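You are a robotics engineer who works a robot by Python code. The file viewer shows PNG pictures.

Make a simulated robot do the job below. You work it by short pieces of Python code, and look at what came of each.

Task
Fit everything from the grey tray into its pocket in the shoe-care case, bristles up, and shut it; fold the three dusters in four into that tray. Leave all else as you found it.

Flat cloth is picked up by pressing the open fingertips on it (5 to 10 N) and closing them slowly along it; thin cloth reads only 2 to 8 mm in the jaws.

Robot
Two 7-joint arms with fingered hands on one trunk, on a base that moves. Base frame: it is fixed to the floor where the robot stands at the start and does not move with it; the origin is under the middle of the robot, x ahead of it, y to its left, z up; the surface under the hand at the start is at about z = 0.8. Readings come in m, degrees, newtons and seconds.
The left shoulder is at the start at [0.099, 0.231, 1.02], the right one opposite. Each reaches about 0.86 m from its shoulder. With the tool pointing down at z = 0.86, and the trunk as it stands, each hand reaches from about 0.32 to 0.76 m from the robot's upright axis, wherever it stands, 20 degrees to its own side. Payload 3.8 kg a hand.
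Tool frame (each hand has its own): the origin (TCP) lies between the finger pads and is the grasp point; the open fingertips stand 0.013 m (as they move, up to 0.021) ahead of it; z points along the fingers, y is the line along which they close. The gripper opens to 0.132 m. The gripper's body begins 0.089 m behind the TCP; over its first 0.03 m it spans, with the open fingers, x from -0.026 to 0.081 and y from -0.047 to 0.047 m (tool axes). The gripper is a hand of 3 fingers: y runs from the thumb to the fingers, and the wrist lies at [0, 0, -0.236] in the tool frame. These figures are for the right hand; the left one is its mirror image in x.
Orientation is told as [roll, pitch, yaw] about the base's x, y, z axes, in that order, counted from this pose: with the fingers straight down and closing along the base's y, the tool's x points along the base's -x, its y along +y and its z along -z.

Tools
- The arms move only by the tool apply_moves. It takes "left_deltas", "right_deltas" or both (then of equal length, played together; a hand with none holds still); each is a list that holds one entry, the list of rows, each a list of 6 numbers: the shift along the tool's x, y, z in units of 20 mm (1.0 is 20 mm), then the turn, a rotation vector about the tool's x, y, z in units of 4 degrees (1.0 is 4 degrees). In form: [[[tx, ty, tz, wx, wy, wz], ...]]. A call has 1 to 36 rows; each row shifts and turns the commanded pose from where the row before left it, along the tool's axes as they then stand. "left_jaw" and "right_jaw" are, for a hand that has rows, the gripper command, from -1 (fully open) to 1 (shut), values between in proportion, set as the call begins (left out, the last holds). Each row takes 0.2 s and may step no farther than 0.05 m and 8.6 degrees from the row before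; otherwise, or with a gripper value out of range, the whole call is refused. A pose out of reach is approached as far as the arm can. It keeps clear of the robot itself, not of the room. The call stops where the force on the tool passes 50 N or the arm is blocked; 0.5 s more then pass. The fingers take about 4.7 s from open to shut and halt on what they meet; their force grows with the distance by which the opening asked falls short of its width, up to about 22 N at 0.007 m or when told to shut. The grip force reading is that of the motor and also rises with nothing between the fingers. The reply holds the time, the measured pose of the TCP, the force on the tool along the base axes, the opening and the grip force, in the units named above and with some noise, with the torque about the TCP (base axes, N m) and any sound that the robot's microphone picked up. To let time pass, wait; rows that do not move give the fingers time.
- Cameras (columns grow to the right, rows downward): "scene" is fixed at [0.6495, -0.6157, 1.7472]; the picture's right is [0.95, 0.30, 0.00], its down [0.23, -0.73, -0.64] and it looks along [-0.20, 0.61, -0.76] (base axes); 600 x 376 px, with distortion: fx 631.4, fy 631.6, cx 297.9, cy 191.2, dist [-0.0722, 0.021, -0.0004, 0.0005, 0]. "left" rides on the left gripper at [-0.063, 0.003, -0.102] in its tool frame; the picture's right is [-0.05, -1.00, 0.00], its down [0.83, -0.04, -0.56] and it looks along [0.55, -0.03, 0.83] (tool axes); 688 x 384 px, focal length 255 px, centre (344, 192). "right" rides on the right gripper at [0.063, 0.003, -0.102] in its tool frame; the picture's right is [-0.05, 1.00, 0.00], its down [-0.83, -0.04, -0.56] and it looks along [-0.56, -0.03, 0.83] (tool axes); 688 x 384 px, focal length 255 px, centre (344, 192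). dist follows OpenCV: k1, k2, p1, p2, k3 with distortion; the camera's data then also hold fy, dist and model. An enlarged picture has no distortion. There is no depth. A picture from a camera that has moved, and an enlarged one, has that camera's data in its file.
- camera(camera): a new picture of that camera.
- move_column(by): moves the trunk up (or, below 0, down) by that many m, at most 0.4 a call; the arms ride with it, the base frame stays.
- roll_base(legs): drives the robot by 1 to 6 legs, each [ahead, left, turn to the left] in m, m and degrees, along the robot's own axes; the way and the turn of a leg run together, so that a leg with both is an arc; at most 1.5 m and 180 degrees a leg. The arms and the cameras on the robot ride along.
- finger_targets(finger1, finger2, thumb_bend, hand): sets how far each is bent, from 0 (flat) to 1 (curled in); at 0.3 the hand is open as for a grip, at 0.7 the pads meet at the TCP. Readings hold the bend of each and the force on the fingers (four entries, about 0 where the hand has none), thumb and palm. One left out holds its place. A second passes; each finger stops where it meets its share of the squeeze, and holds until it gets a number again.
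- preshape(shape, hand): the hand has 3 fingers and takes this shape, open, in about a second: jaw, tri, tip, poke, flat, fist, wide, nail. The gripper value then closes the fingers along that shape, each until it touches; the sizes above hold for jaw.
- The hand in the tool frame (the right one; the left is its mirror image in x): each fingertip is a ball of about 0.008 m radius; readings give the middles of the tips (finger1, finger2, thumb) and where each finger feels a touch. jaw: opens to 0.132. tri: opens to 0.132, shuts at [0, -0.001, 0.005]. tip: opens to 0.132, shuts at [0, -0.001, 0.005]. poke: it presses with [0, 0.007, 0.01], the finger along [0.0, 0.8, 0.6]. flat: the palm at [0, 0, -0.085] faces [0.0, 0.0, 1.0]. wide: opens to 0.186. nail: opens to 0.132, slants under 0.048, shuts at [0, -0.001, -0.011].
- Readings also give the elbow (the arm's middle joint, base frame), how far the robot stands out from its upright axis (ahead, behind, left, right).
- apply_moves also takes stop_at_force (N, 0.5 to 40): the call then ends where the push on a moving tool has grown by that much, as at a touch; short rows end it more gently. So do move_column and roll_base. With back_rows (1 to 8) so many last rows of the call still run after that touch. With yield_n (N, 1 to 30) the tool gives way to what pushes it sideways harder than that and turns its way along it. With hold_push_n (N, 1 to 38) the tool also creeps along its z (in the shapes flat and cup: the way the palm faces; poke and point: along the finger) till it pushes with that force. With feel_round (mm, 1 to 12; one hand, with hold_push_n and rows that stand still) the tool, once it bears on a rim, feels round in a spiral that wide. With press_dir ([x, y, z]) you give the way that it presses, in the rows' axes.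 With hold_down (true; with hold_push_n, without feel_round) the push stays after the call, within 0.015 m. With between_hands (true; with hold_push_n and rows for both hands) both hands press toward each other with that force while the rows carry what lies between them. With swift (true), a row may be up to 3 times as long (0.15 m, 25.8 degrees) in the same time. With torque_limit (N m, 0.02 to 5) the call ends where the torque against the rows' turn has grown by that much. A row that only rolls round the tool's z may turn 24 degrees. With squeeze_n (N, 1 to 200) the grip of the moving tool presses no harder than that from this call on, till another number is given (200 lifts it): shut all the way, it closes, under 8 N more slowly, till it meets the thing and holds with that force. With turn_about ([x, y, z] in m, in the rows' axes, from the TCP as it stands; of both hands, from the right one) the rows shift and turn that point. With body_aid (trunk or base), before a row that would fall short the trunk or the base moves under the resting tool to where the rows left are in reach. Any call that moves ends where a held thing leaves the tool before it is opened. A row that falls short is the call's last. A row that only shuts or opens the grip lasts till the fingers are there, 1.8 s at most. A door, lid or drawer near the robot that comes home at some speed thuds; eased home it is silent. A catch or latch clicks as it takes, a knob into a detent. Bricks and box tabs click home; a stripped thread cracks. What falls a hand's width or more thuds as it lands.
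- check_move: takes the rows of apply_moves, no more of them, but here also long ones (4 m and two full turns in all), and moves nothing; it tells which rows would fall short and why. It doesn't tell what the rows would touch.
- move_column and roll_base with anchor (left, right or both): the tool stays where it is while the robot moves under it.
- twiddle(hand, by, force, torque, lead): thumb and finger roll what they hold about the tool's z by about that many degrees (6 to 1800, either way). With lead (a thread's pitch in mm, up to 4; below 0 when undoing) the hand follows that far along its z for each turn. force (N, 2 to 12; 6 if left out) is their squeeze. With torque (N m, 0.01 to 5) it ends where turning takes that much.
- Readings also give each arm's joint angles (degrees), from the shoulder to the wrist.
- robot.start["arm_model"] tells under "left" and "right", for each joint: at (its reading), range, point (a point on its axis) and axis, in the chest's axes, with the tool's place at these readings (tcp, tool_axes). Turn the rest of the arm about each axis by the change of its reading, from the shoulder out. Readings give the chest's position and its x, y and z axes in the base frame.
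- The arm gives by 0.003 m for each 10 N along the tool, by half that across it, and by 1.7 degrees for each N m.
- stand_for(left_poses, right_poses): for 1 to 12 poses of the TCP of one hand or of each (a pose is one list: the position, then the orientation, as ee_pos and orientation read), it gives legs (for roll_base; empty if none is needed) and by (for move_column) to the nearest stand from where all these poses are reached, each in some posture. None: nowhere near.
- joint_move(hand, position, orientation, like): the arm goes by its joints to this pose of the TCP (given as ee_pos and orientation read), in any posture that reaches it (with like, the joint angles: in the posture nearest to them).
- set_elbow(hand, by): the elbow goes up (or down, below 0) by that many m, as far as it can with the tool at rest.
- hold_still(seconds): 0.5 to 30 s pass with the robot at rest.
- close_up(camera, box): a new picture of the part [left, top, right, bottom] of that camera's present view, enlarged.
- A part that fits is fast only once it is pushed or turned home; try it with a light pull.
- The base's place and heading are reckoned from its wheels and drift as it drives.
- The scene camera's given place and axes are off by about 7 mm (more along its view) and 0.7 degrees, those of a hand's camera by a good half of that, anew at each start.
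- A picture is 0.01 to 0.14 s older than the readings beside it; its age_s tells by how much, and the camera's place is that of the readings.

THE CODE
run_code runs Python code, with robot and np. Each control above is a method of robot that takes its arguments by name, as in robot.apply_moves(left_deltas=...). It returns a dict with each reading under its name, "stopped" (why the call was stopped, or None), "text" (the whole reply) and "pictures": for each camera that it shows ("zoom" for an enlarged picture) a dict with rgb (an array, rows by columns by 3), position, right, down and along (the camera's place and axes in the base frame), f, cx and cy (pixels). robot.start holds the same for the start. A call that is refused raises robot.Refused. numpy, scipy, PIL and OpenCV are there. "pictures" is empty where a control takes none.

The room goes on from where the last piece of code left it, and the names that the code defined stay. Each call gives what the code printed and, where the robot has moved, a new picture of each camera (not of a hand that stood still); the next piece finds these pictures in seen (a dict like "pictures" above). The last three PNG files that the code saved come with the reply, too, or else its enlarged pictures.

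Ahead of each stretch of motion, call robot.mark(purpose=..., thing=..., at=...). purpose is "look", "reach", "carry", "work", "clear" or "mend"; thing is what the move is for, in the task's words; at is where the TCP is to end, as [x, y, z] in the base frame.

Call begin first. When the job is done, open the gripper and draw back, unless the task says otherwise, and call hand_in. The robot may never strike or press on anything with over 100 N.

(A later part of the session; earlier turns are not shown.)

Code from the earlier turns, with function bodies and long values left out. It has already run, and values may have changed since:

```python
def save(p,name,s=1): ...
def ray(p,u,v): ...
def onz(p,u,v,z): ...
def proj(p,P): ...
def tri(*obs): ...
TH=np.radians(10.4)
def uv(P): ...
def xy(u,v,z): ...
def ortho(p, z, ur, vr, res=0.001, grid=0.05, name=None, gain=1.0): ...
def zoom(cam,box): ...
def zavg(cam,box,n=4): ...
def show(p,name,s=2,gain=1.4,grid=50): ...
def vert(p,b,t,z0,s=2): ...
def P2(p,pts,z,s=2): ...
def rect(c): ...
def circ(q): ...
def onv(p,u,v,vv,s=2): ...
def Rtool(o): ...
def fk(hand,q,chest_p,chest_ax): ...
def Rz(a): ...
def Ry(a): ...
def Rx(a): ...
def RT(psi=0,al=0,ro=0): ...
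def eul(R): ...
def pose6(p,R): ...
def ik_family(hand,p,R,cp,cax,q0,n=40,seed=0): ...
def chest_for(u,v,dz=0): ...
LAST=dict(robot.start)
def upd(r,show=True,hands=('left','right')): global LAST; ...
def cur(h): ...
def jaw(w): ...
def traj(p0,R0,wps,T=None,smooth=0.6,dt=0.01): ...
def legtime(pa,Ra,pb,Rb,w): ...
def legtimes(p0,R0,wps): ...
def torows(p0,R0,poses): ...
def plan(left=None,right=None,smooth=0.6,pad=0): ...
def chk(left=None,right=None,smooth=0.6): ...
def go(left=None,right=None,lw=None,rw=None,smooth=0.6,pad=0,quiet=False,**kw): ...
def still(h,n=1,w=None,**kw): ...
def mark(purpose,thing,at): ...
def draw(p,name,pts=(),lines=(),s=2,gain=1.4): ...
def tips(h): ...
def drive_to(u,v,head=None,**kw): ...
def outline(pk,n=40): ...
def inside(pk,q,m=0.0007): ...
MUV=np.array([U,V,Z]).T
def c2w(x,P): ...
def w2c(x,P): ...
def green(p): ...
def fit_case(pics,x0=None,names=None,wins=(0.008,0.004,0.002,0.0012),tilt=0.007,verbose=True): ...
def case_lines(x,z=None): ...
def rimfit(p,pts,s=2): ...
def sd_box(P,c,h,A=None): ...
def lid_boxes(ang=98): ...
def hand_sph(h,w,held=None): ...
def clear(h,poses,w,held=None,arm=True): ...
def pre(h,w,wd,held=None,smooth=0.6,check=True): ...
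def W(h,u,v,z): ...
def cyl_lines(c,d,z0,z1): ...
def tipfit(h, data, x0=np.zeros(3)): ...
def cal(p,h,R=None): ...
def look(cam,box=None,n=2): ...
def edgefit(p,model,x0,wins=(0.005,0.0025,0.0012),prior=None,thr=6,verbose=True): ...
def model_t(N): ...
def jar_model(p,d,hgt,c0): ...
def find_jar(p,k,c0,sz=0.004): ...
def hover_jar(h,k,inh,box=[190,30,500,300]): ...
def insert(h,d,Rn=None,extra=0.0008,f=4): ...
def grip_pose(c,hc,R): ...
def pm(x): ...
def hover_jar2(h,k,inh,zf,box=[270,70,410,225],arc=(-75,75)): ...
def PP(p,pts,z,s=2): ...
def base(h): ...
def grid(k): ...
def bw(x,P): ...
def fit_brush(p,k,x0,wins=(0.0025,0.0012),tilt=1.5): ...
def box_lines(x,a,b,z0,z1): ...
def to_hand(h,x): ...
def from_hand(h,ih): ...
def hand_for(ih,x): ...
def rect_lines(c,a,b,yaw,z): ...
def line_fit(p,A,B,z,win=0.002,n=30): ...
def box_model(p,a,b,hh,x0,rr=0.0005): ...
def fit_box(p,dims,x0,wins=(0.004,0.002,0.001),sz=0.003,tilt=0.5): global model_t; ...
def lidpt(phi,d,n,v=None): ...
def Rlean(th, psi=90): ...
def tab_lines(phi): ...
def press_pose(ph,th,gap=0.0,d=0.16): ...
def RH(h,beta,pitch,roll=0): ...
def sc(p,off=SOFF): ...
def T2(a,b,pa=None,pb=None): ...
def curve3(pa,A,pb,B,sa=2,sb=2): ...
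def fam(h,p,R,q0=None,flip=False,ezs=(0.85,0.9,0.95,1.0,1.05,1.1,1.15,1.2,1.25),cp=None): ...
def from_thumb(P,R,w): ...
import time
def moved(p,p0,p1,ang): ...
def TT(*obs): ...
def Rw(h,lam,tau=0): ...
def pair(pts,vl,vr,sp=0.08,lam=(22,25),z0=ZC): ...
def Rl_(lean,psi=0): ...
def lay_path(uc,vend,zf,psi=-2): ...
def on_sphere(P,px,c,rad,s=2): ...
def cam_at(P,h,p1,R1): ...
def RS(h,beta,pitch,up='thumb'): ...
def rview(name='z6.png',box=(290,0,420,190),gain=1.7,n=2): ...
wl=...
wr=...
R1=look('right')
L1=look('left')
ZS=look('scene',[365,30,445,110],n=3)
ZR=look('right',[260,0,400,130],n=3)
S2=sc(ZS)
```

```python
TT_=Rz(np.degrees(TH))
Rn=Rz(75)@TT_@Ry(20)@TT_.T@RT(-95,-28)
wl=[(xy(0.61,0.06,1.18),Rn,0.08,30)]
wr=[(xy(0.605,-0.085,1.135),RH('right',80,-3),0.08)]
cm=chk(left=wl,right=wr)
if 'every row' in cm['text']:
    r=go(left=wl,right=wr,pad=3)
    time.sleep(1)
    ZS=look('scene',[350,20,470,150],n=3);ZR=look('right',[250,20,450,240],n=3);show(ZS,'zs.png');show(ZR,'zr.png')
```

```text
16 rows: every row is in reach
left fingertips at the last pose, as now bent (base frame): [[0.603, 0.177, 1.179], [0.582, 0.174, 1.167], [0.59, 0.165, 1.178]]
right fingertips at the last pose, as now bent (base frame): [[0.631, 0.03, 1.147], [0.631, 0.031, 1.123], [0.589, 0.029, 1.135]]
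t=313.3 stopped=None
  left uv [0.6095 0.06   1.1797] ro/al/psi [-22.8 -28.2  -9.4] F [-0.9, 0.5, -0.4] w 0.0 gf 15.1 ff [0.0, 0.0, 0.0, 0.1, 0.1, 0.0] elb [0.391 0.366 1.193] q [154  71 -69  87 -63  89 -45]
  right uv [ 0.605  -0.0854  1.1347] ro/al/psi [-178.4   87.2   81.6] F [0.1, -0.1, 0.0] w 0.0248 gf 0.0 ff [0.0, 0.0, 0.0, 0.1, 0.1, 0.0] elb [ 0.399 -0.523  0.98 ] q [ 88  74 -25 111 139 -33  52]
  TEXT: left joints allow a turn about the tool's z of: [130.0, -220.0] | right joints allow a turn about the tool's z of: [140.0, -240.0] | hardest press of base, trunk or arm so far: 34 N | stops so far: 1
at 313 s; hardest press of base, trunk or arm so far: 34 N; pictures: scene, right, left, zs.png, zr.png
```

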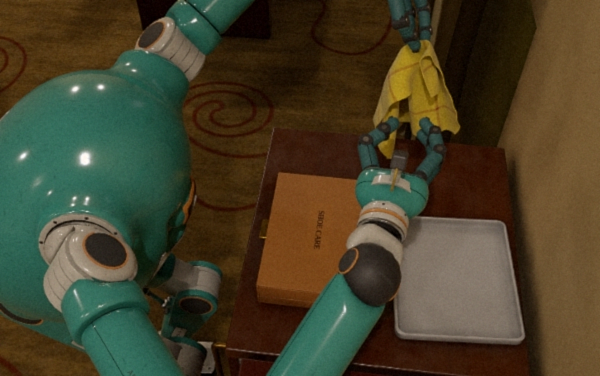

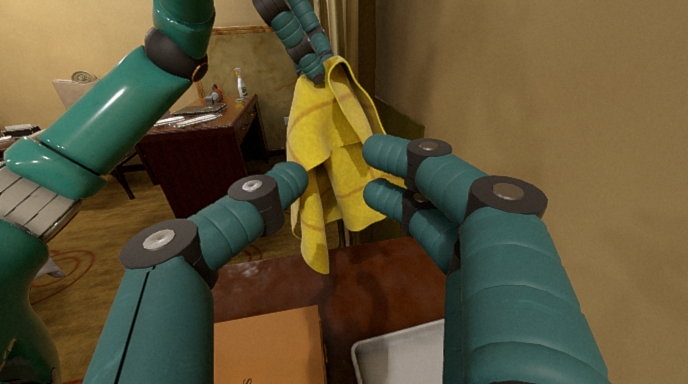

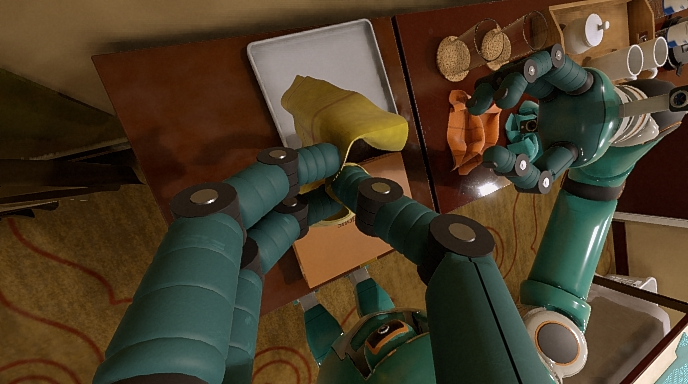

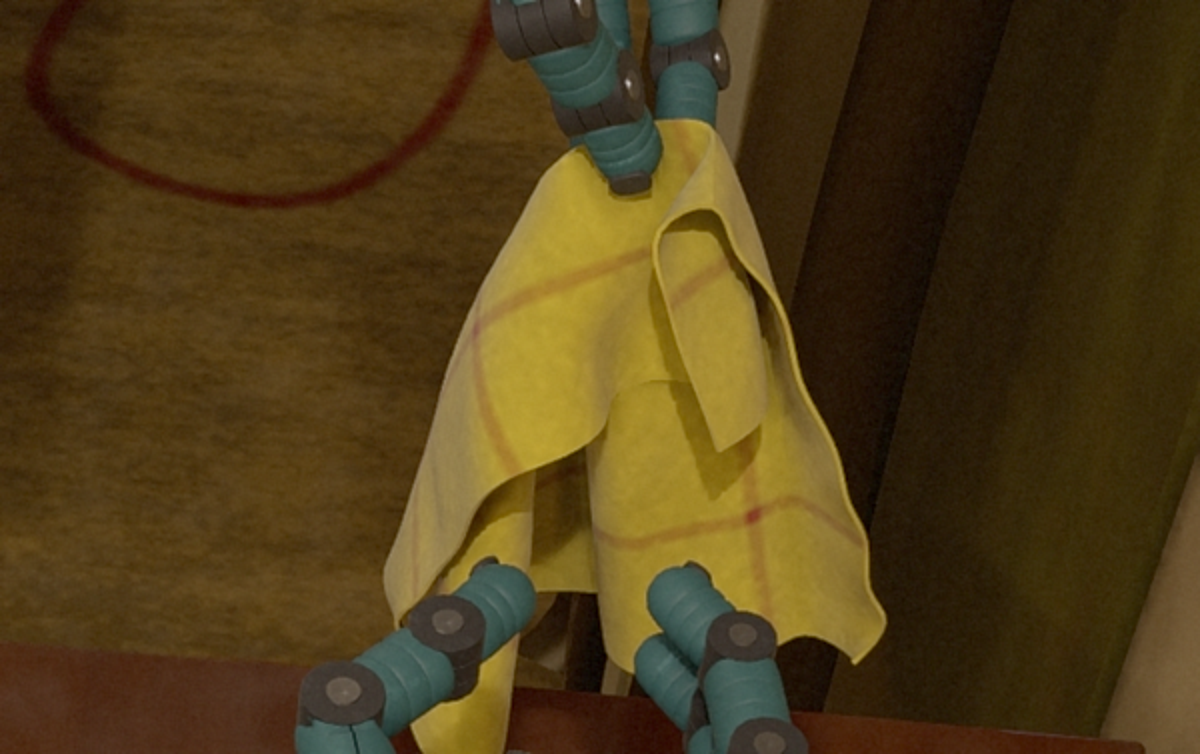

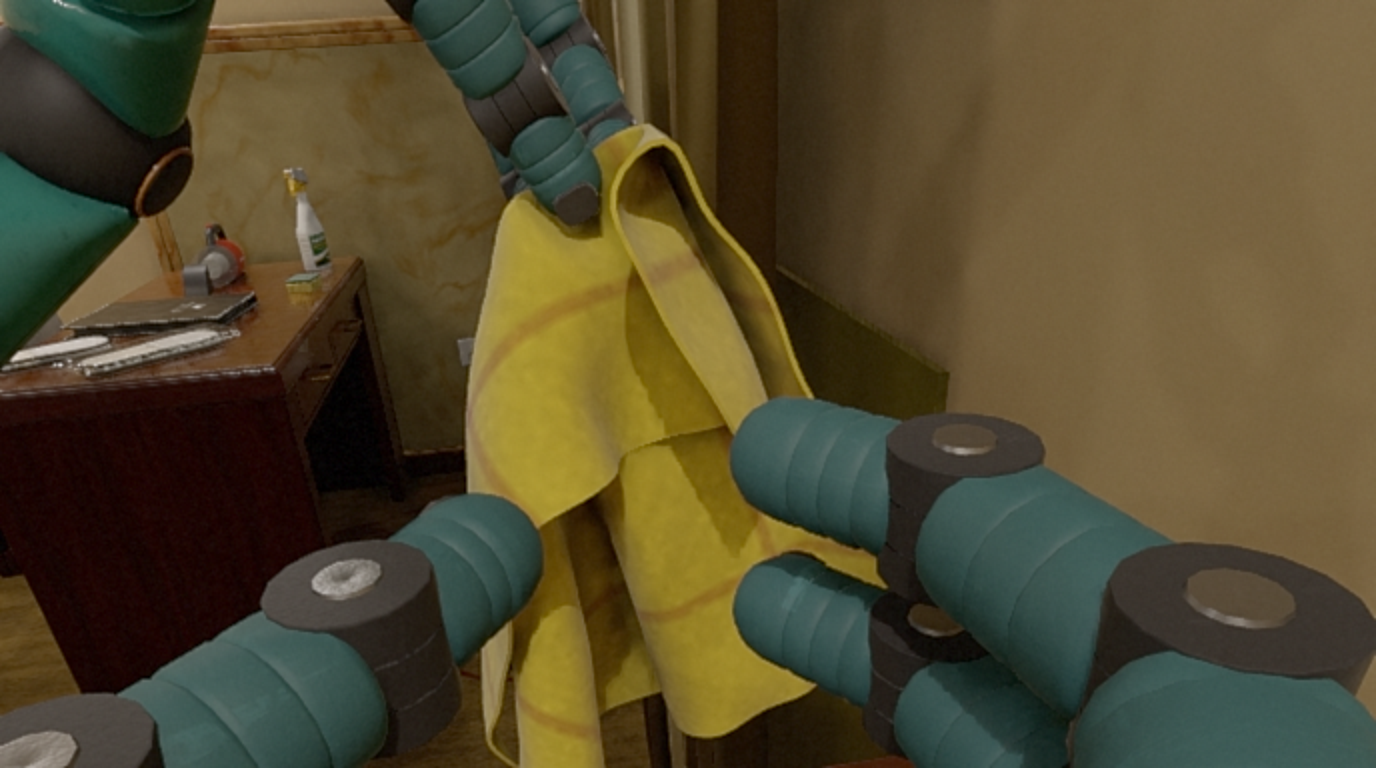

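```python
S2=sc(ZS);p,R=cur('right')
Xs,e=tri((S2,673/2,305/2),(ZR,648/2,285/2));print('stripe end',uv(Xs),e)
Xf,e=tri((S2,727/2,262/2),(ZR,697/2,258/2));print('stripe in',uv(Xf),e)
print(curve3(S2,[(656,245),(673,305),(695,385),(718,451)],ZR,[(612,200),(648,285),(680,345),(712,400),(728,428)]))
o,d=ray(S2,718/2,451/2)
for z in (1.11,1.12,1.13,1.14):
    X=o+d*(z-o[2])/d[2];print(np.round(uv(X),4),round(float(np.linalg.norm(X-Xs)),4),np.round(proj(ZR,X)*2))
o,d=ray(S2,765/2,420/2)
for z in (1.10,1.11,1.12,1.13):
    X=o+d*(z-o[2])/d[2];print(np.round(uv(X),4),np.round(proj(ZR,X)*2))
```

```text
stripe end [0.6241 0.0294 1.1467] [0.0002, 0.0002]
stripe in [0.6384 0.0456 1.1489] [0.0009, 0.0009]
[[0.6171 0.027  1.1658 0.     0.08  ]
 [0.624  0.0278 1.147  0.0001 1.04  ]
 [0.63   0.0221 1.1339 0.0001 1.73  ]
 [0.6362 0.017  1.1215 0.     2.46  ]
 [0.6395 0.0148 1.1149 0.0001 2.85  ]]
[0.6412 0.0167 1.11  ] 0.0424 [734. 444.]
[0.6395 0.005  1.12  ] 0.0393 [738. 421.]
[ 0.6378 -0.0066  1.13  ] 0.042 [742. 394.]
[ 0.6361 -0.0183  1.14  ] 0.0496 [748. 363.]
[0.6556 0.0426 1.1   ] [763. 440.]
[0.6537 0.0307 1.11  ] [768. 420.]
[0.6518 0.0188 1.12  ] [773. 397.]
[0.6499 0.007  1.13  ] [780. 371.]
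at 313 s; hardest press of base, trunk or arm so far: 34 N; pictures: none, as the robot has not moved
```

```python
Rg=RH('right',68,-6,-28);print(np.round(Rg.T@MUV,2))
pc=xy(0.645,0.0355,1.128);pt=pc-0.005*Rg[:,2]
wr=[(pt-0.055*Rg[:,2],Rg,0.08,30),(pt,Rg,0.05)]
cm=chk(right=wr);fam('right',pt,Rg,ezs=(0.9,0.95,1.0,1.05))
if 'every row' in cm['text']:
    mark('reach','yellow duster',pt)
    r=go(right=wr,pad=1)
    ZS=look('scene',[350,20,470,150],n=2);ZR=look('right',[250,40,450,280],n=2);show(ZS,'zs.png');show(ZR,'zr.png')
```

```text
[[-0.47  0.09  0.88]
 [ 0.8  -0.38  0.47]
 [ 0.37  0.92  0.1 ]]
14 rows: every row is in reach
right fingertips at the last pose, as now bent (base frame): [[0.639, 0.147, 1.148], [0.65, 0.147, 1.127], [0.609, 0.156, 1.118]]
    [ 91  43 -21 112  69 -38  71] [ 0.47 -0.39  0.9 ]
    [ 97  53 -33 113  69 -26  80] [ 0.47 -0.43  0.95]
    [105  61 -47 113  64 -16  92] [ 0.46 -0.45  1.  ]
    [116  67 -62 114  35  -8 127] [ 0.45 -0.46  1.05]
t=316.6 stopped=None
  right uv [0.6426 0.0308 1.1282] ro/al/psi [103.   61.3 -10.5] F [0.3, 0.0, -0.1] w 0.0248 gf 0.0 ff [0.0, 0.0, 0.0, 0.0, 0.1, 0.0] elb [ 0.432 -0.459  1.122] q [136  71 -89 114 123  12  48]
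  TEXT: right joints allow a turn about the tool's z of: [170.0, -250.0] | hardest press of base, trunk or arm so far: 34 N | stops so far: 1
at 317 s; hardest press of base, trunk or arm so far: 34 N; pictures: scene, right, zs.png, zr.png
```

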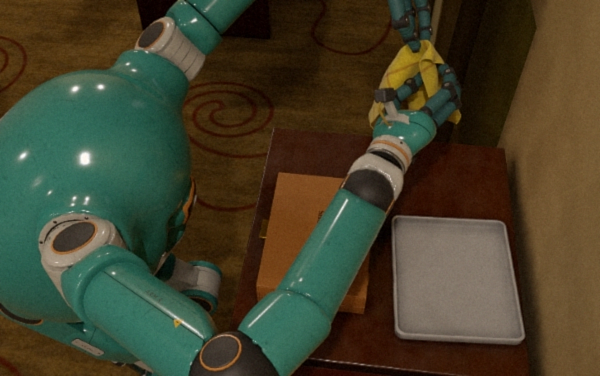

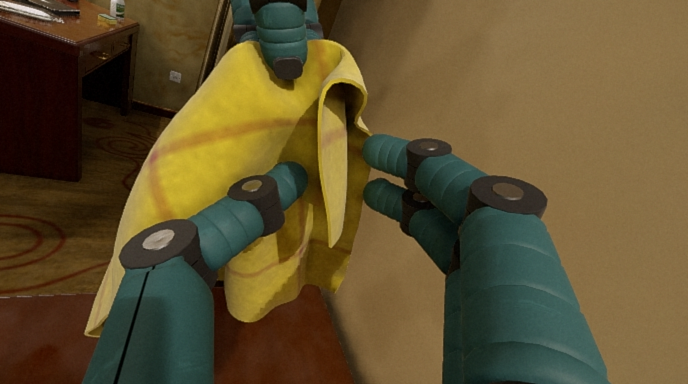

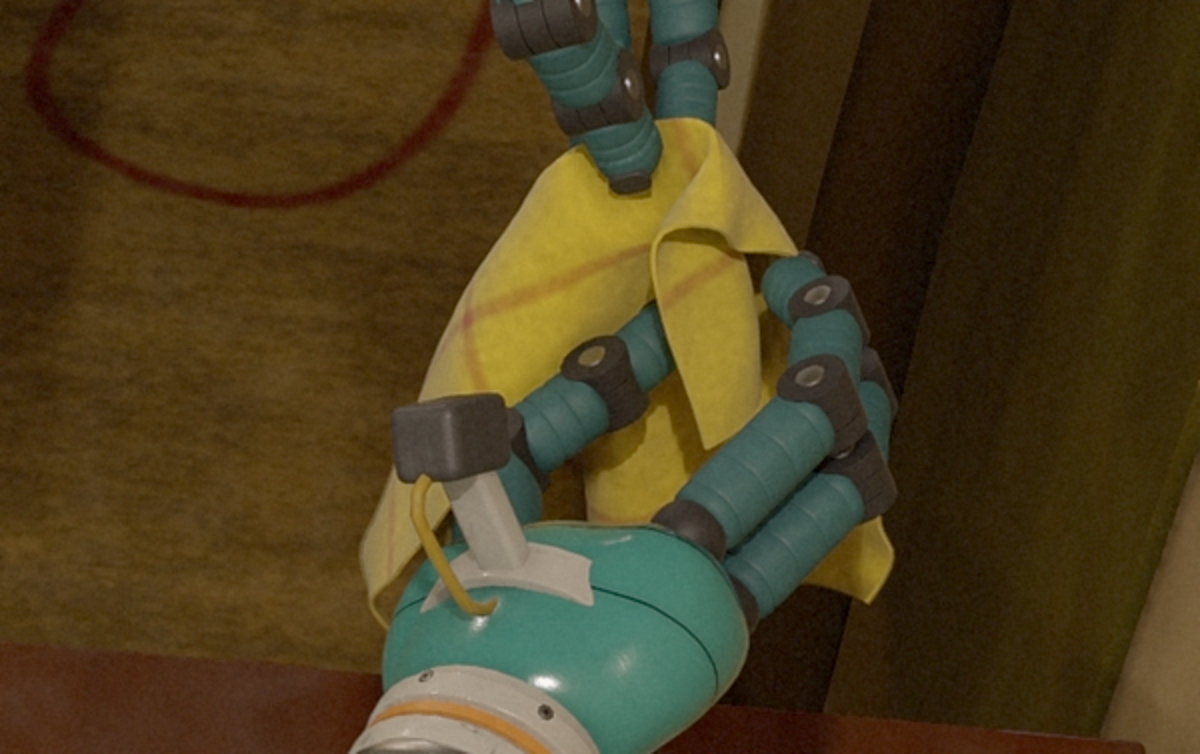

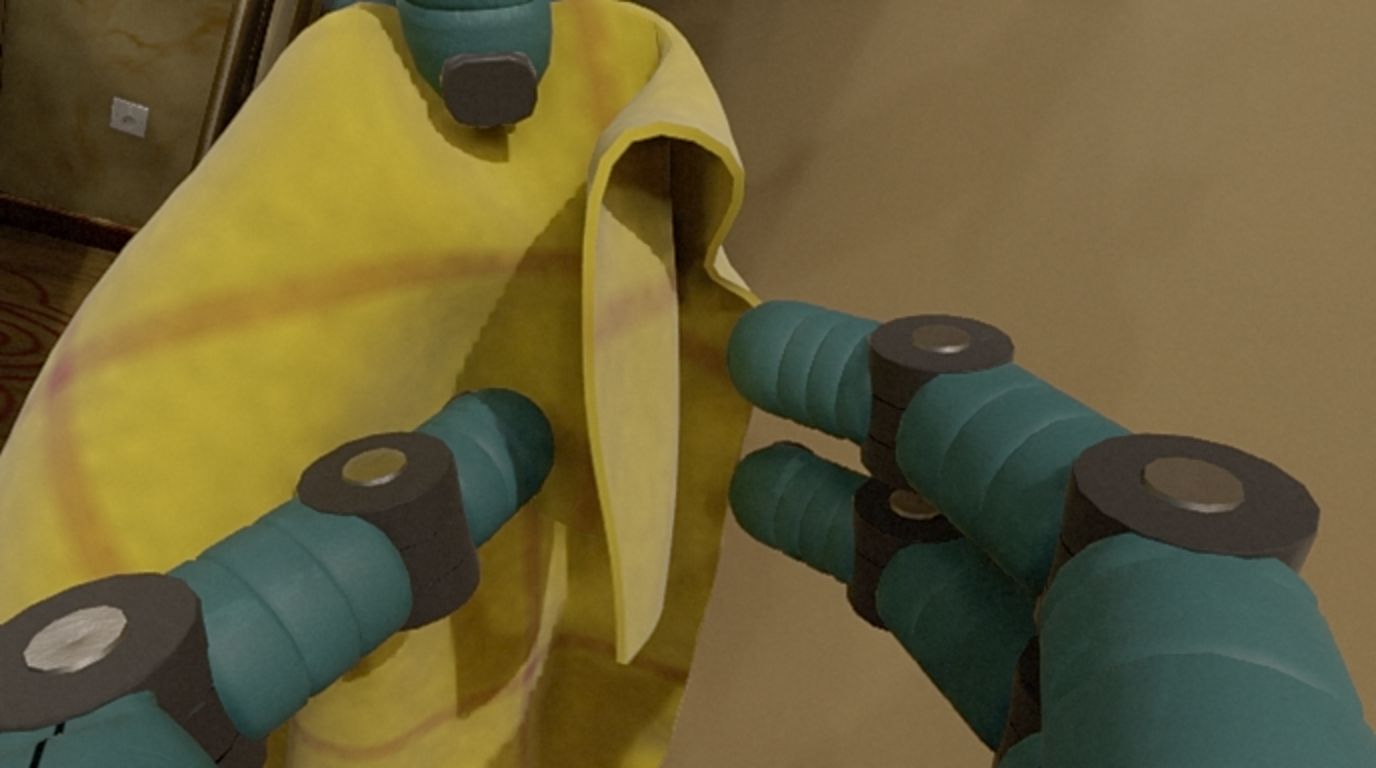

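```python
S2=sc(ZS);p,R=cur('right')
X,e=tri((S2,705/2,448/2),(ZR,624/2,662/2));print(np.round(R.T@(X-p),4),e)
X2,e=tri((S2,667/2,302/2),(ZR,592/2,335/2));print(np.round(R.T@(X2-p),4),e)
a=R.T@(X-p)
if -0.024<a[0]<-0.010 and -0.026<a[2]<-0.008:
    r=still('right',1,w=0,squeeze_n=15);r=still('right',1);print(LAST['right_fingertips'])
    ZR=look('right',[250,40,450,280],n=1);show(ZR,'zr.png')
```

```text
[-0.0096 -0.0014 -0.0266] [0.0027, 0.0027]
[ 0.0245 -0.005  -0.0082] [0.0028, 0.0028]
at 317 s; hardest press of base, trunk or arm so far: 34 N; pictures: none, as the robot has not moved
```

```python
o,d1=ray(ZR,624/2,662/2);_,d2=ray(ZR,592/2,335/2)
for ez in (0.25,0.35,0.45):
    e_=R@np.array([np.sqrt(1-ez**2),-0.06,ez])*0.044
    t=np.linalg.lstsq(np.c_[-d1,d2],e_,rcond=None)[0]
    print(ez,np.round(R.T@(o+d1*t[0]-p),4),np.round(R.T@(o+d2*t[1]-p),4))
print([np.round(proj(S2,t)*2) for t in tips('right')])
```

```text
0.25 [-0.0209 -0.0032 -0.0192] [ 0.0217 -0.0039 -0.0079]
0.35 [-0.0217 -0.0033 -0.0184] [ 0.0195 -0.0045 -0.0028]
0.45 [-0.0215 -0.0033 -0.0185] [ 0.0178 -0.0051  0.0014]
[array([796., 312.]), array([826., 383.]), array([668., 356.])]
at 317 s; hardest press of base, trunk or arm so far: 34 N; pictures: none, as the robot has not moved
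```

```python
r=go(right=[(p+R@np.array([-0.005,-0.001,-0.001]),R,0.03)],rw=0.0,squeeze_n=15,pad=4)
print(LAST['right_fingertips'])
ZR=look('right',[250,40,450,280],n=1);show(ZR,'zr.png')
wr=[(xy(0.62,-0.005,1.15),RH('right',76,12,-10),0.10,35),(xy(0.585,-0.06,1.21),RT(-98,55),0.10,35),(xy(0.585,-0.085,1.24),RT(-104,42),0.10,35)]
cm=chk(right=wr)
```

```text
t=322.0 stopped=None
  right uv [0.6435 0.0303 1.1228] ro/al/psi [103.   61.4 -10.5] F [0.1, 0.1, 1.0] w 0.0 gf 14.6 ff [0.0, 0.0, 0.0, 0.0, 0.0, 0.1] elb [ 0.433 -0.46   1.119] q [136  71 -89 114 122  12  48]
  TEXT: right joints allow a turn about the tool's z of: [170.0, -250.0] | hardest press of base, trunk or arm so far: 34 N | stops so far: 1
[[0.0122, 0.0051, 0.006], [-0.0116, 0.0051, 0.0073], [0.0005, -0.0067, 0.006]]
14 rows: every row is in reach
right fingertips at the last pose, as now bent (base frame): [[0.597, 0.035, 1.244], [0.596, 0.017, 1.227], [0.585, 0.026, 1.236]]
at 322 s; hardest press of base, trunk or arm so far: 34 N; pictures: scene, right, zr.png
```

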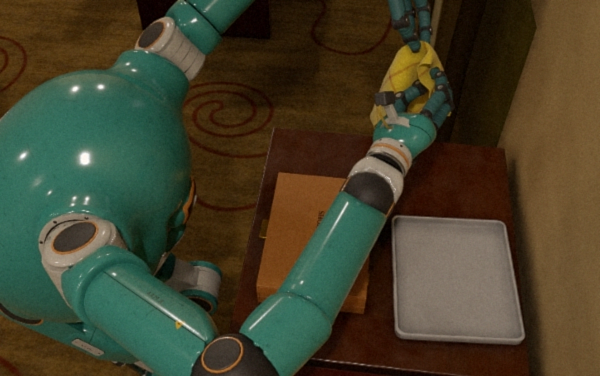

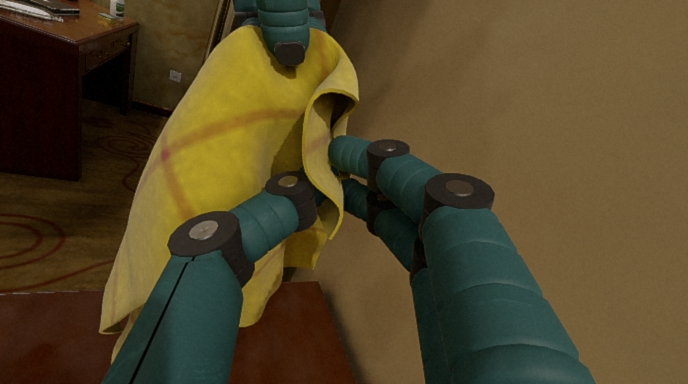

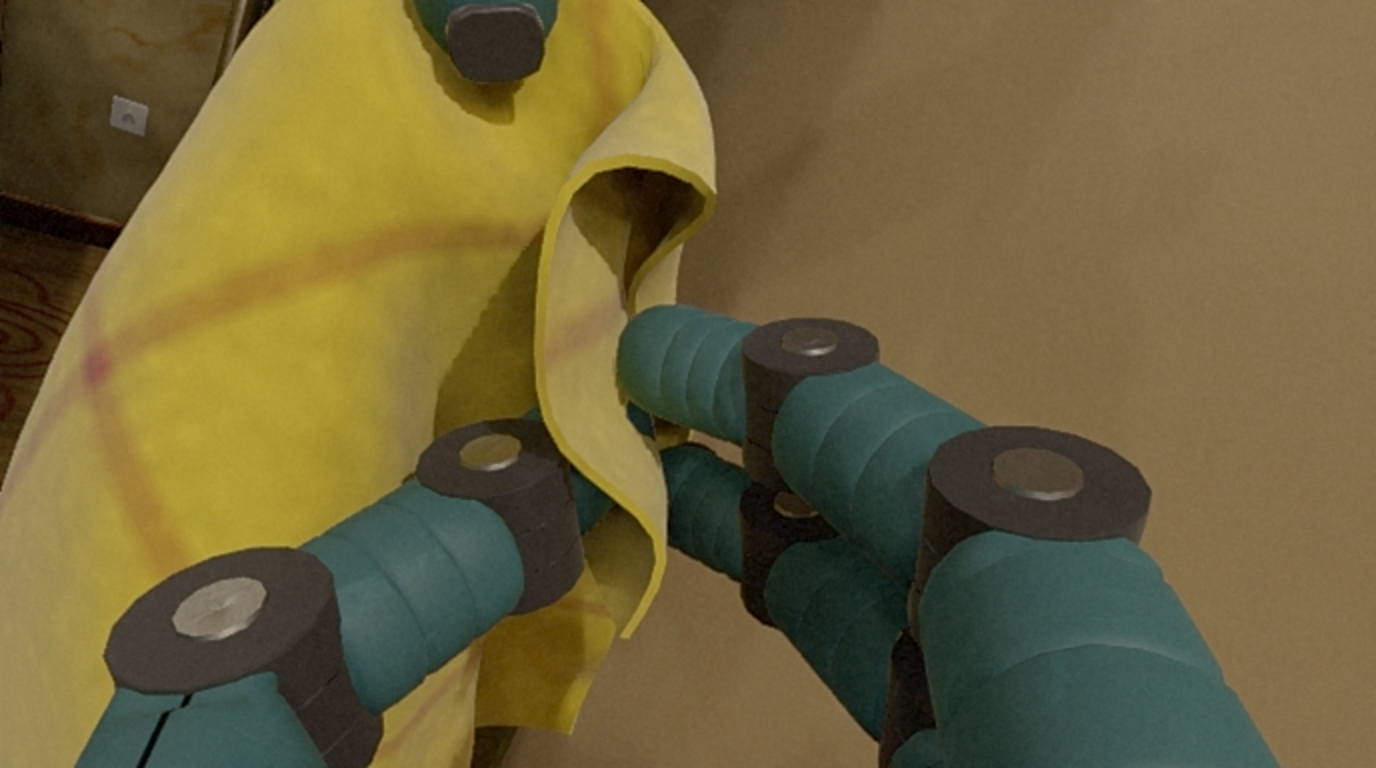

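```python
pl,Rl=cur('left')
wr=[(xy(0.625,0.0,1.16),RH('right',72,14,-12),0.12,36),(xy(0.595,-0.05,1.215),RT(-116,58),0.12,36),(xy(0.585,-0.085,1.24),RT(-130,40),0.12,36)]
wl=[(xy(0.60,0.10,1.20),RT(-25,-45),0.12,36),(xy(0.585,0.12,1.15),RT(-55,-64),0.12,36),(xy(0.59,0.075,1.095),RH('left',-75,8),0.12,36)]
cm=chk(left=wl,right=wr)
if 'every row' in cm['text']:
    mark('reach','yellow duster',xy(0.63,-0.04,1.08))
    r=still('left',1,w=0.025)
    r=go(left=wl,right=wr,pad=3)
    print(LAST['right_fingertips']);time.sleep(1.5)
    ZS=look('scene',[330,20,470,240],n=2);L1=look('left');R1=look('right');show(ZS,'zs.png');show(L1,'l.png',gain=1.6);show(R1,'r.png')
```

```text
16 rows: every row is in reach
left fingertips at the last pose, as now bent (base frame): [[0.578, 0.18, 1.107], [0.574, 0.18, 1.083], [0.566, 0.177, 1.095]]
right fingertips at the last pose, as now bent (base frame): [[0.603, 0.031, 1.243], [0.594, 0.015, 1.227], [0.588, 0.029, 1.235]]
t=323.1 stopped=None
  left uv [0.6095 0.06   1.1799] ro/al/psi [-22.8 -28.2  -9.4] F [-0.8, 0.4, 0.1] w 0.0264 gf 0.0 ff [0.0, 0.0, 0.0, 0.0, 0.0, 0.0] elb [0.391 0.366 1.193] q [153  71 -69  87 -63  89 -45]
  TEXT: left joints allow a turn about the tool's z of: [130.0, -220.0] | hardest press of base, trunk or arm so far: 34 N | stops so far: 1
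t=327.0 stopped=None
  left uv [0.5899 0.0752 1.0954] ro/al/psi [ -1.9 -81.7 -72.9] F [-1.2, 0.5, 0.2] w 0.0258 gf 0.1 ff [0.0, 0.0, 0.0, 0.0, 0.1, 0.0] elb [0.299 0.486 1.079] q [ 106  100  -56  116  -10   34 -152]
  right uv [ 0.5855 -0.0854  1.2403] ro/al/psi [   0.1   40.  -129.5] F [0.3, 0.1, -0.2] w 0.0 gf 14.5 ff [0.0, 0.1, 0.0, 0.0, 0.0, 0.0] elb [ 0.403 -0.407  1.219] q [158  63 -63  82 114 -91 108]
  TEXT: left joints allow a turn about the tool's z of: [70.0, -340.0] | right joints allow a turn about the tool's z of: [60.0, -280.0] | hardest press of base, trunk or arm so far: 34 N | stops so far: 1
[[0.0122, 0.0051, 0.006], [-0.0116, 0.0051, 0.0073], [-0.0006, -0.0071, 0.0047]]
at 329 s; hardest press of base, trunk or arm so far: 34 N; pictures: scene, right, left, zs.png, l.png, r.png
```

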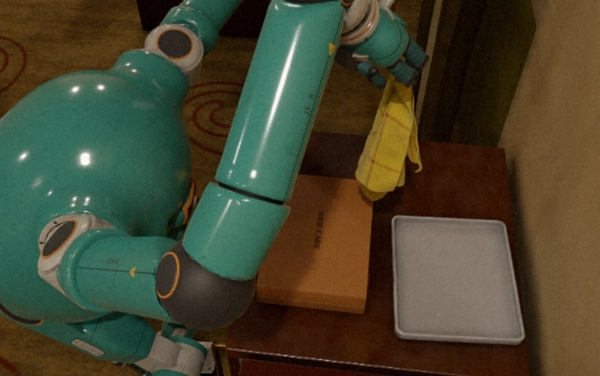

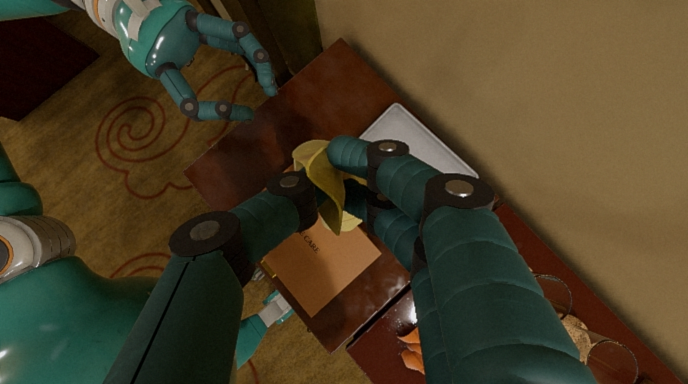

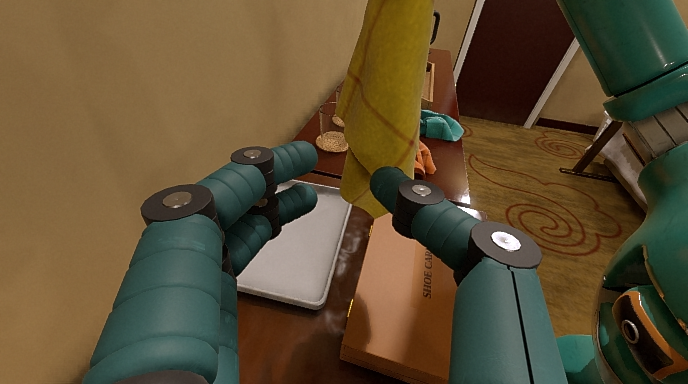

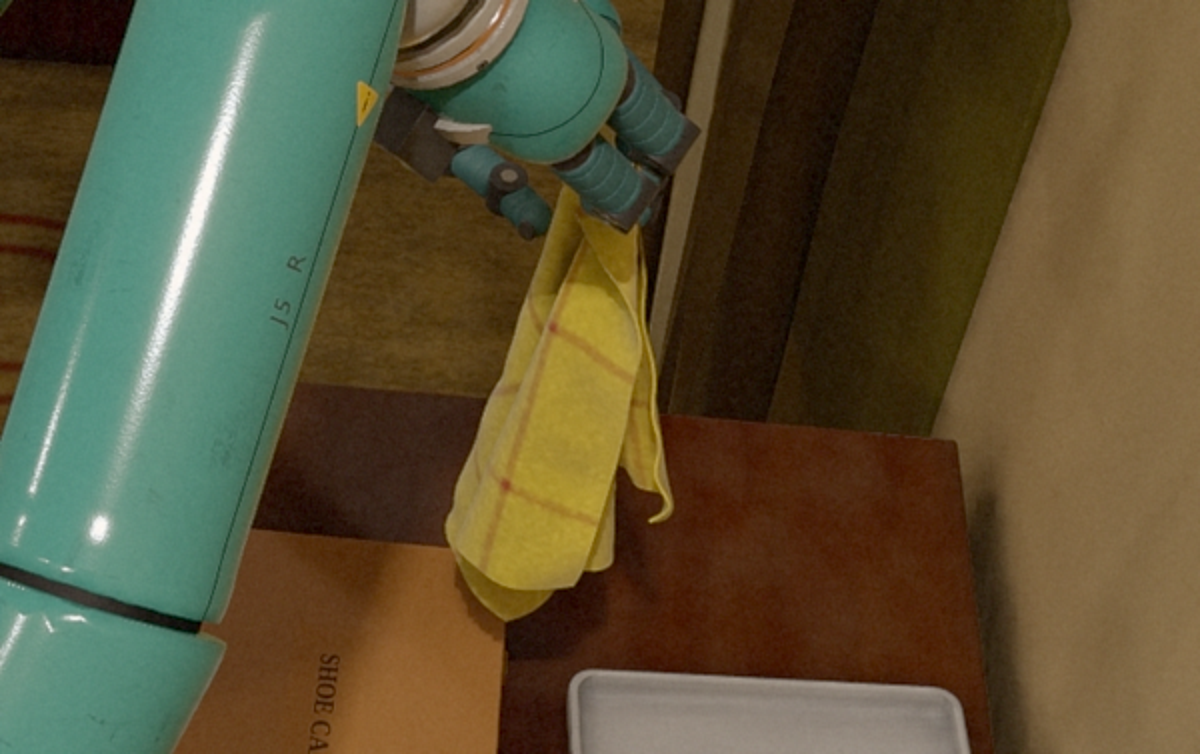

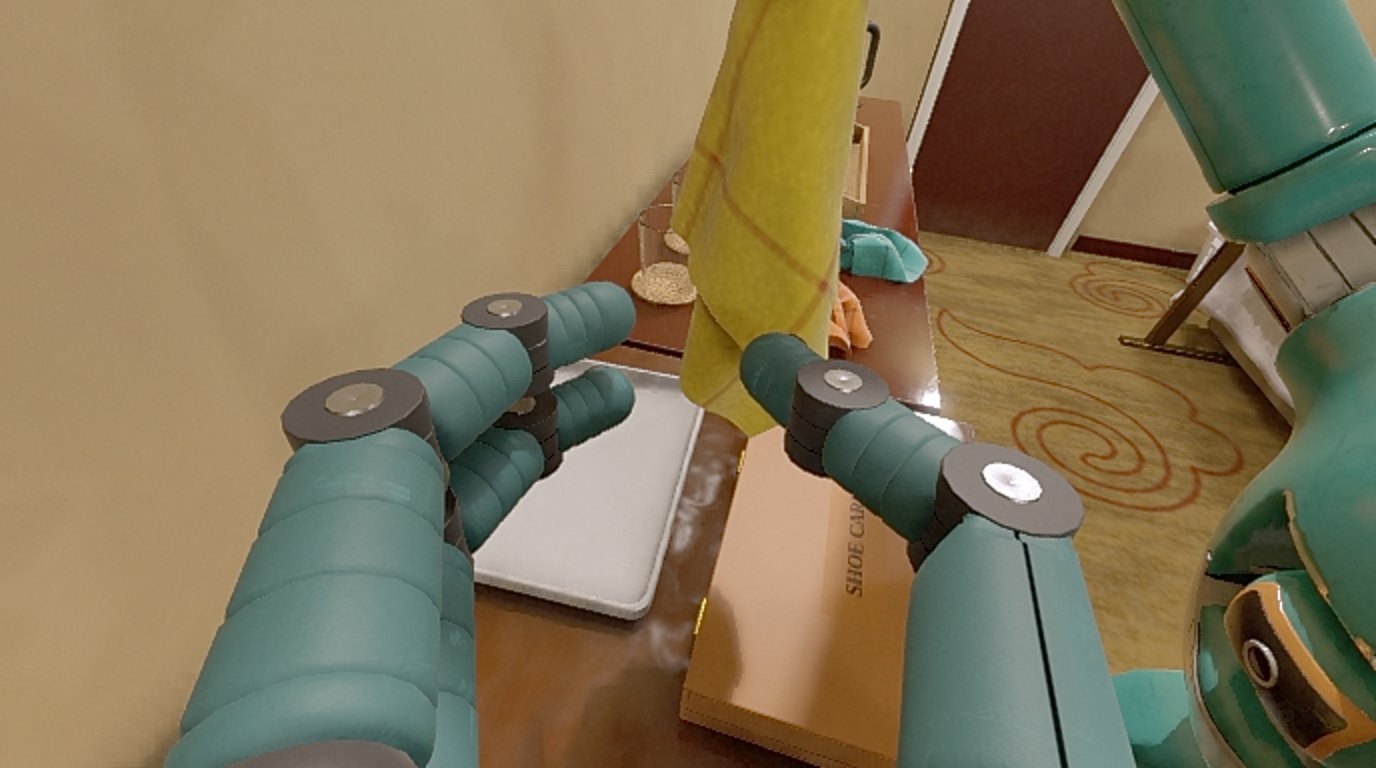

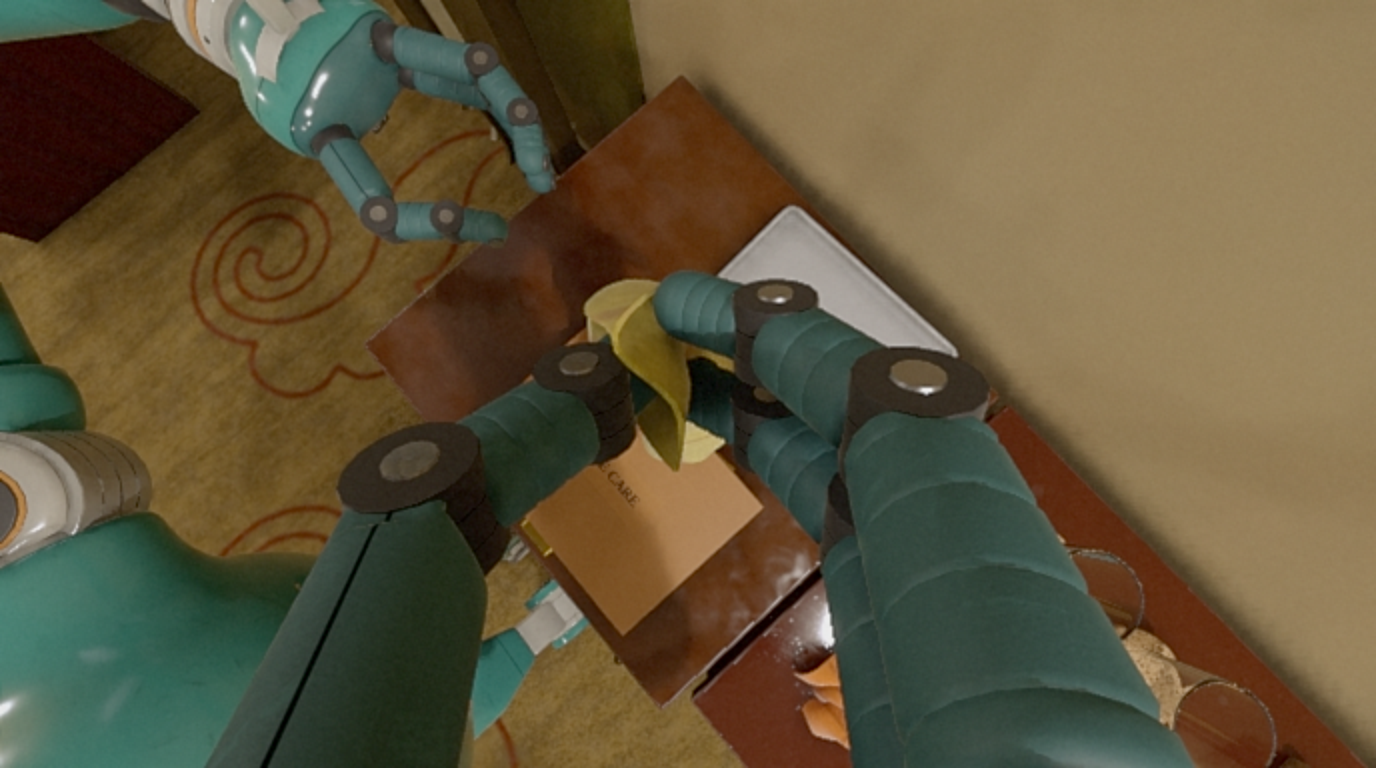

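```python
ZS=look('scene',[375,70,445,200],n=3);ZL=look('left',[310,20,440,170],n=3);show(ZS,'zs.png');show(ZL,'zl.png',gain=1.7)
for th in (-95,-110):
  for ps,al in ((-80,30),(-70,30),(-80,40)):
    R_=RT(ps,al)@Rz(th);print(th,ps,al);fam('right',xy(0.57,-0.085,1.23),R_,q0=[155,60,-60,80,120,-95,0],ezs=(1.15,1.2,1.25))
```

```text
-95 -80 30
    [ 154   48  -56   51  125 -115  -40] [ 0.44 -0.33  1.21]
    [ 167   52  -88   52  147 -106  -50] [ 0.4  -0.34  1.25]
-95 -70 30
    [ 166   47  -91   43  150 -112  -62] [ 0.41 -0.32  1.25]
-95 -80 40
    [ 142   47  -31   58  116 -115  -32] [ 0.47 -0.34  1.16]
    [ 152   56  -61   59  136 -104  -41] [ 0.44 -0.37  1.2 ]
    [169  58 -99  59 160 -95 -54] [ 0.39 -0.38  1.25]
-110 -80 30
    [ 154   48  -56   51  125 -115  -55] [ 0.44 -0.33  1.21]
    [ 167   52  -88   52  147 -106  -65] [ 0.4  -0.34  1.25]
-110 -70 30
    [ 166   47  -91   43  150 -112  -77] [ 0.41 -0.32  1.25]
-110 -80 40
    [ 142   47  -31   58  116 -115  -47] [ 0.47 -0.34  1.16]
    [ 152   56  -61   59  136 -104  -56] [ 0.44 -0.37  1.2 ]
    [169  58 -99  59 160 -95 -69] [ 0.39 -0.38  1.25]
at 329 s; hardest press of base, trunk or arm so far: 34 N; pictures: zs.png, zl.png
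```

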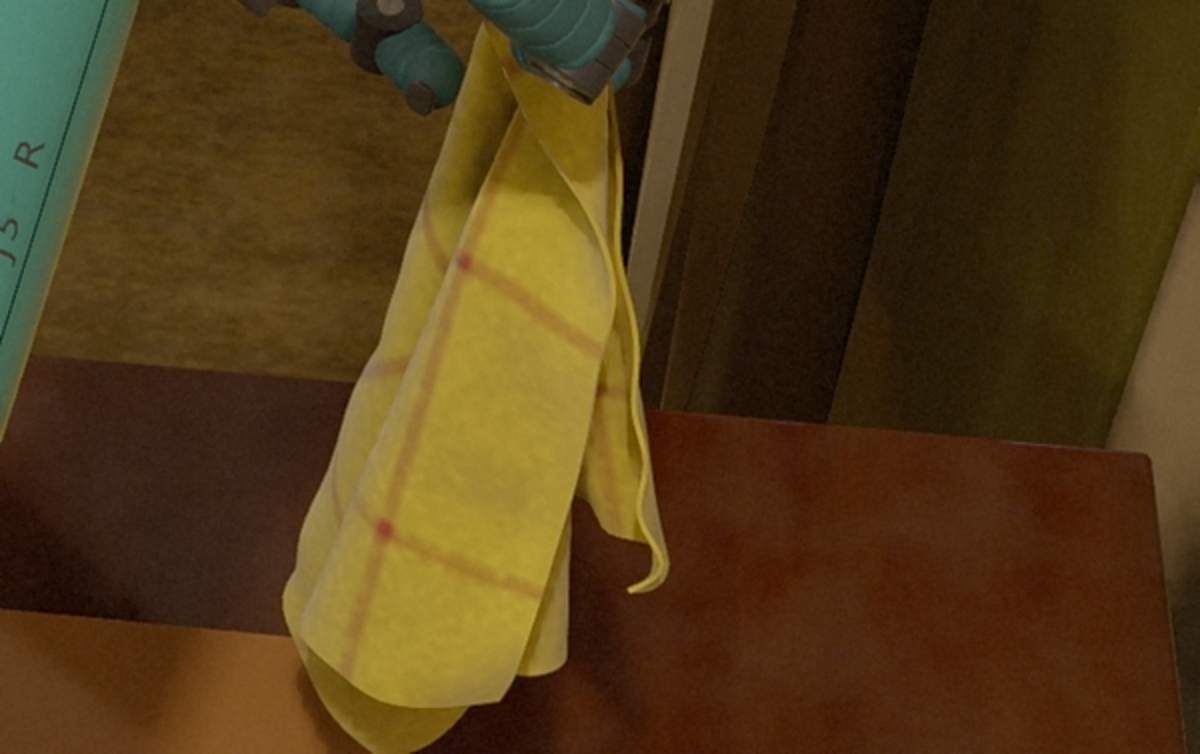

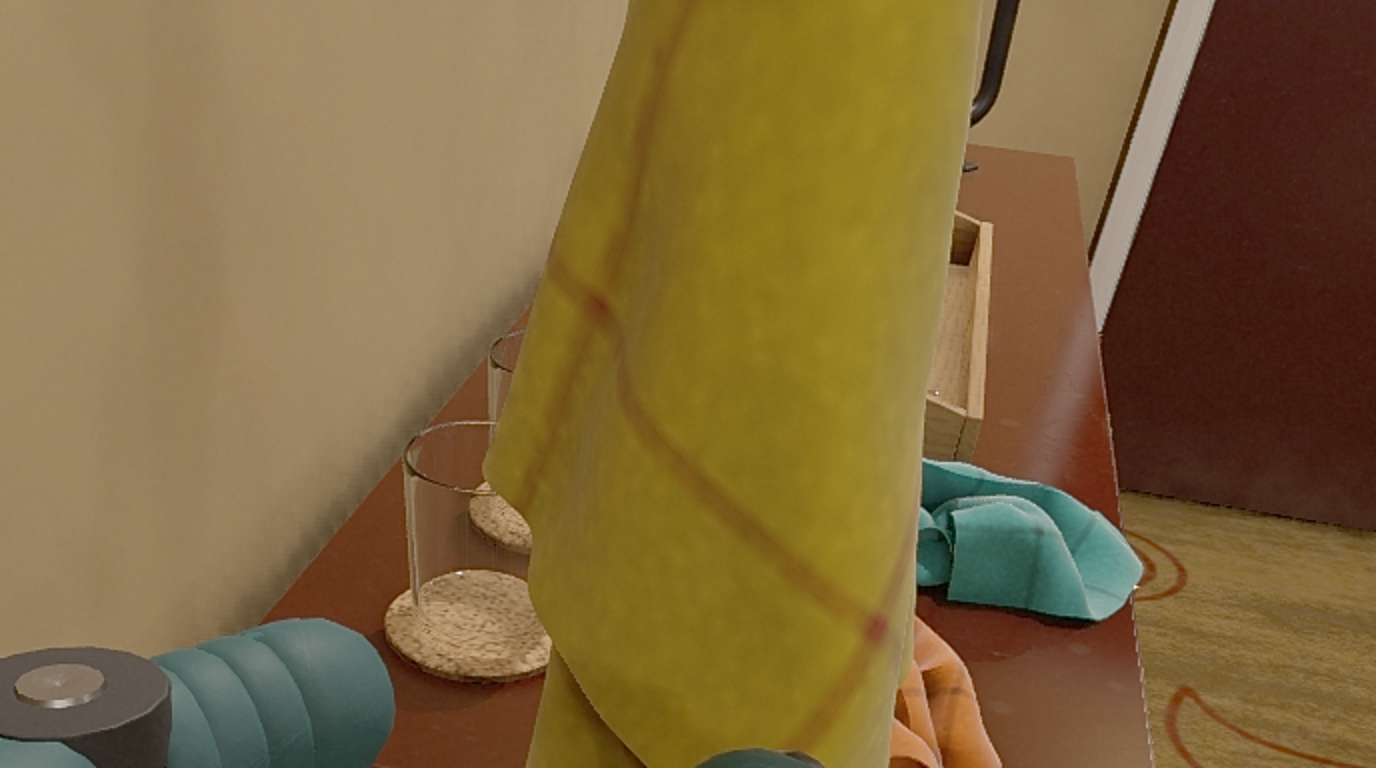

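```python
wr=[(xy(0.583,-0.088,1.225),RT(-104,38)@Rz(-54),0.1,37),(xy(0.58,-0.09,1.215),RT(-78,37)@Rz(-110),0.1,37)]
wl=[(xy(0.57,0.075,1.08),RH('left',-76,6),0.1),(xy(0.55,0.06,1.06),RH('left',-76,5),0.1)]
cm=chk(left=wl,right=wr)
if 'every row' in cm['text']:
    mark('carry','yellow duster',wr[-1][0])
    r=go(left=wl,right=wr,pad=3)
    print(LAST['right_fingertips']);time.sleep(1.5)
    ZS=look('scene',[310,20,450,240],n=2);L1=look('left');R1=look('right');show(ZS,'zs.png');show(L1,'l.png',gain=1.6);show(R1,'r.png')
```

```text
24 rows: every row is in reach
left fingertips at the last pose, as now bent (base frame): [[0.552, 0.161, 1.071], [0.551, 0.163, 1.047], [0.512, 0.146, 1.059]]
right fingertips at the last pose, as now bent (base frame): [[0.573, 0.015, 1.211], [0.592, 0.03, 1.215], [0.59, 0.015, 1.207]]
t=334.0 stopped=None
  left uv [0.5501 0.0603 1.0599] ro/al/psi [  3.4 -85.2 -79.7] F [-1.4, 0.5, 0.2] w 0.0258 gf 0.1 ff [0.0, 0.0, 0.1, 0.0, 0.0, 0.0] elb [0.277 0.494 1.078] q [  94  104  -52  126    7   28 -174]
  right uv [ 0.5799 -0.0895  1.2155] ro/al/psi [ 35.4 -11.9  27.9] F [0.5, -0.1, -0.4] w 0.0 gf 15.2 ff [0.0, 0.0, 0.1, 0.0, 0.0, 0.0] elb [ 0.455 -0.355  1.18 ] q [ 146   51  -48   57  125 -111  -55]
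  TEXT: left joints allow a turn about the tool's z of: [0.0, -350.0] | right joints allow a turn about the tool's z of: [240.0, -120.0] | hardest press of base, trunk or arm so far: 34 N | stops so far: 1
[[0.0119, 0.0041, 0.0058], [-0.013, 0.005, 0.0071], [0.0002, -0.0061, 0.005]]
at 336 s; hardest press of base, trunk or arm so far: 34 N; pictures: scene, right, left, zs.png, l.png, r.png
```

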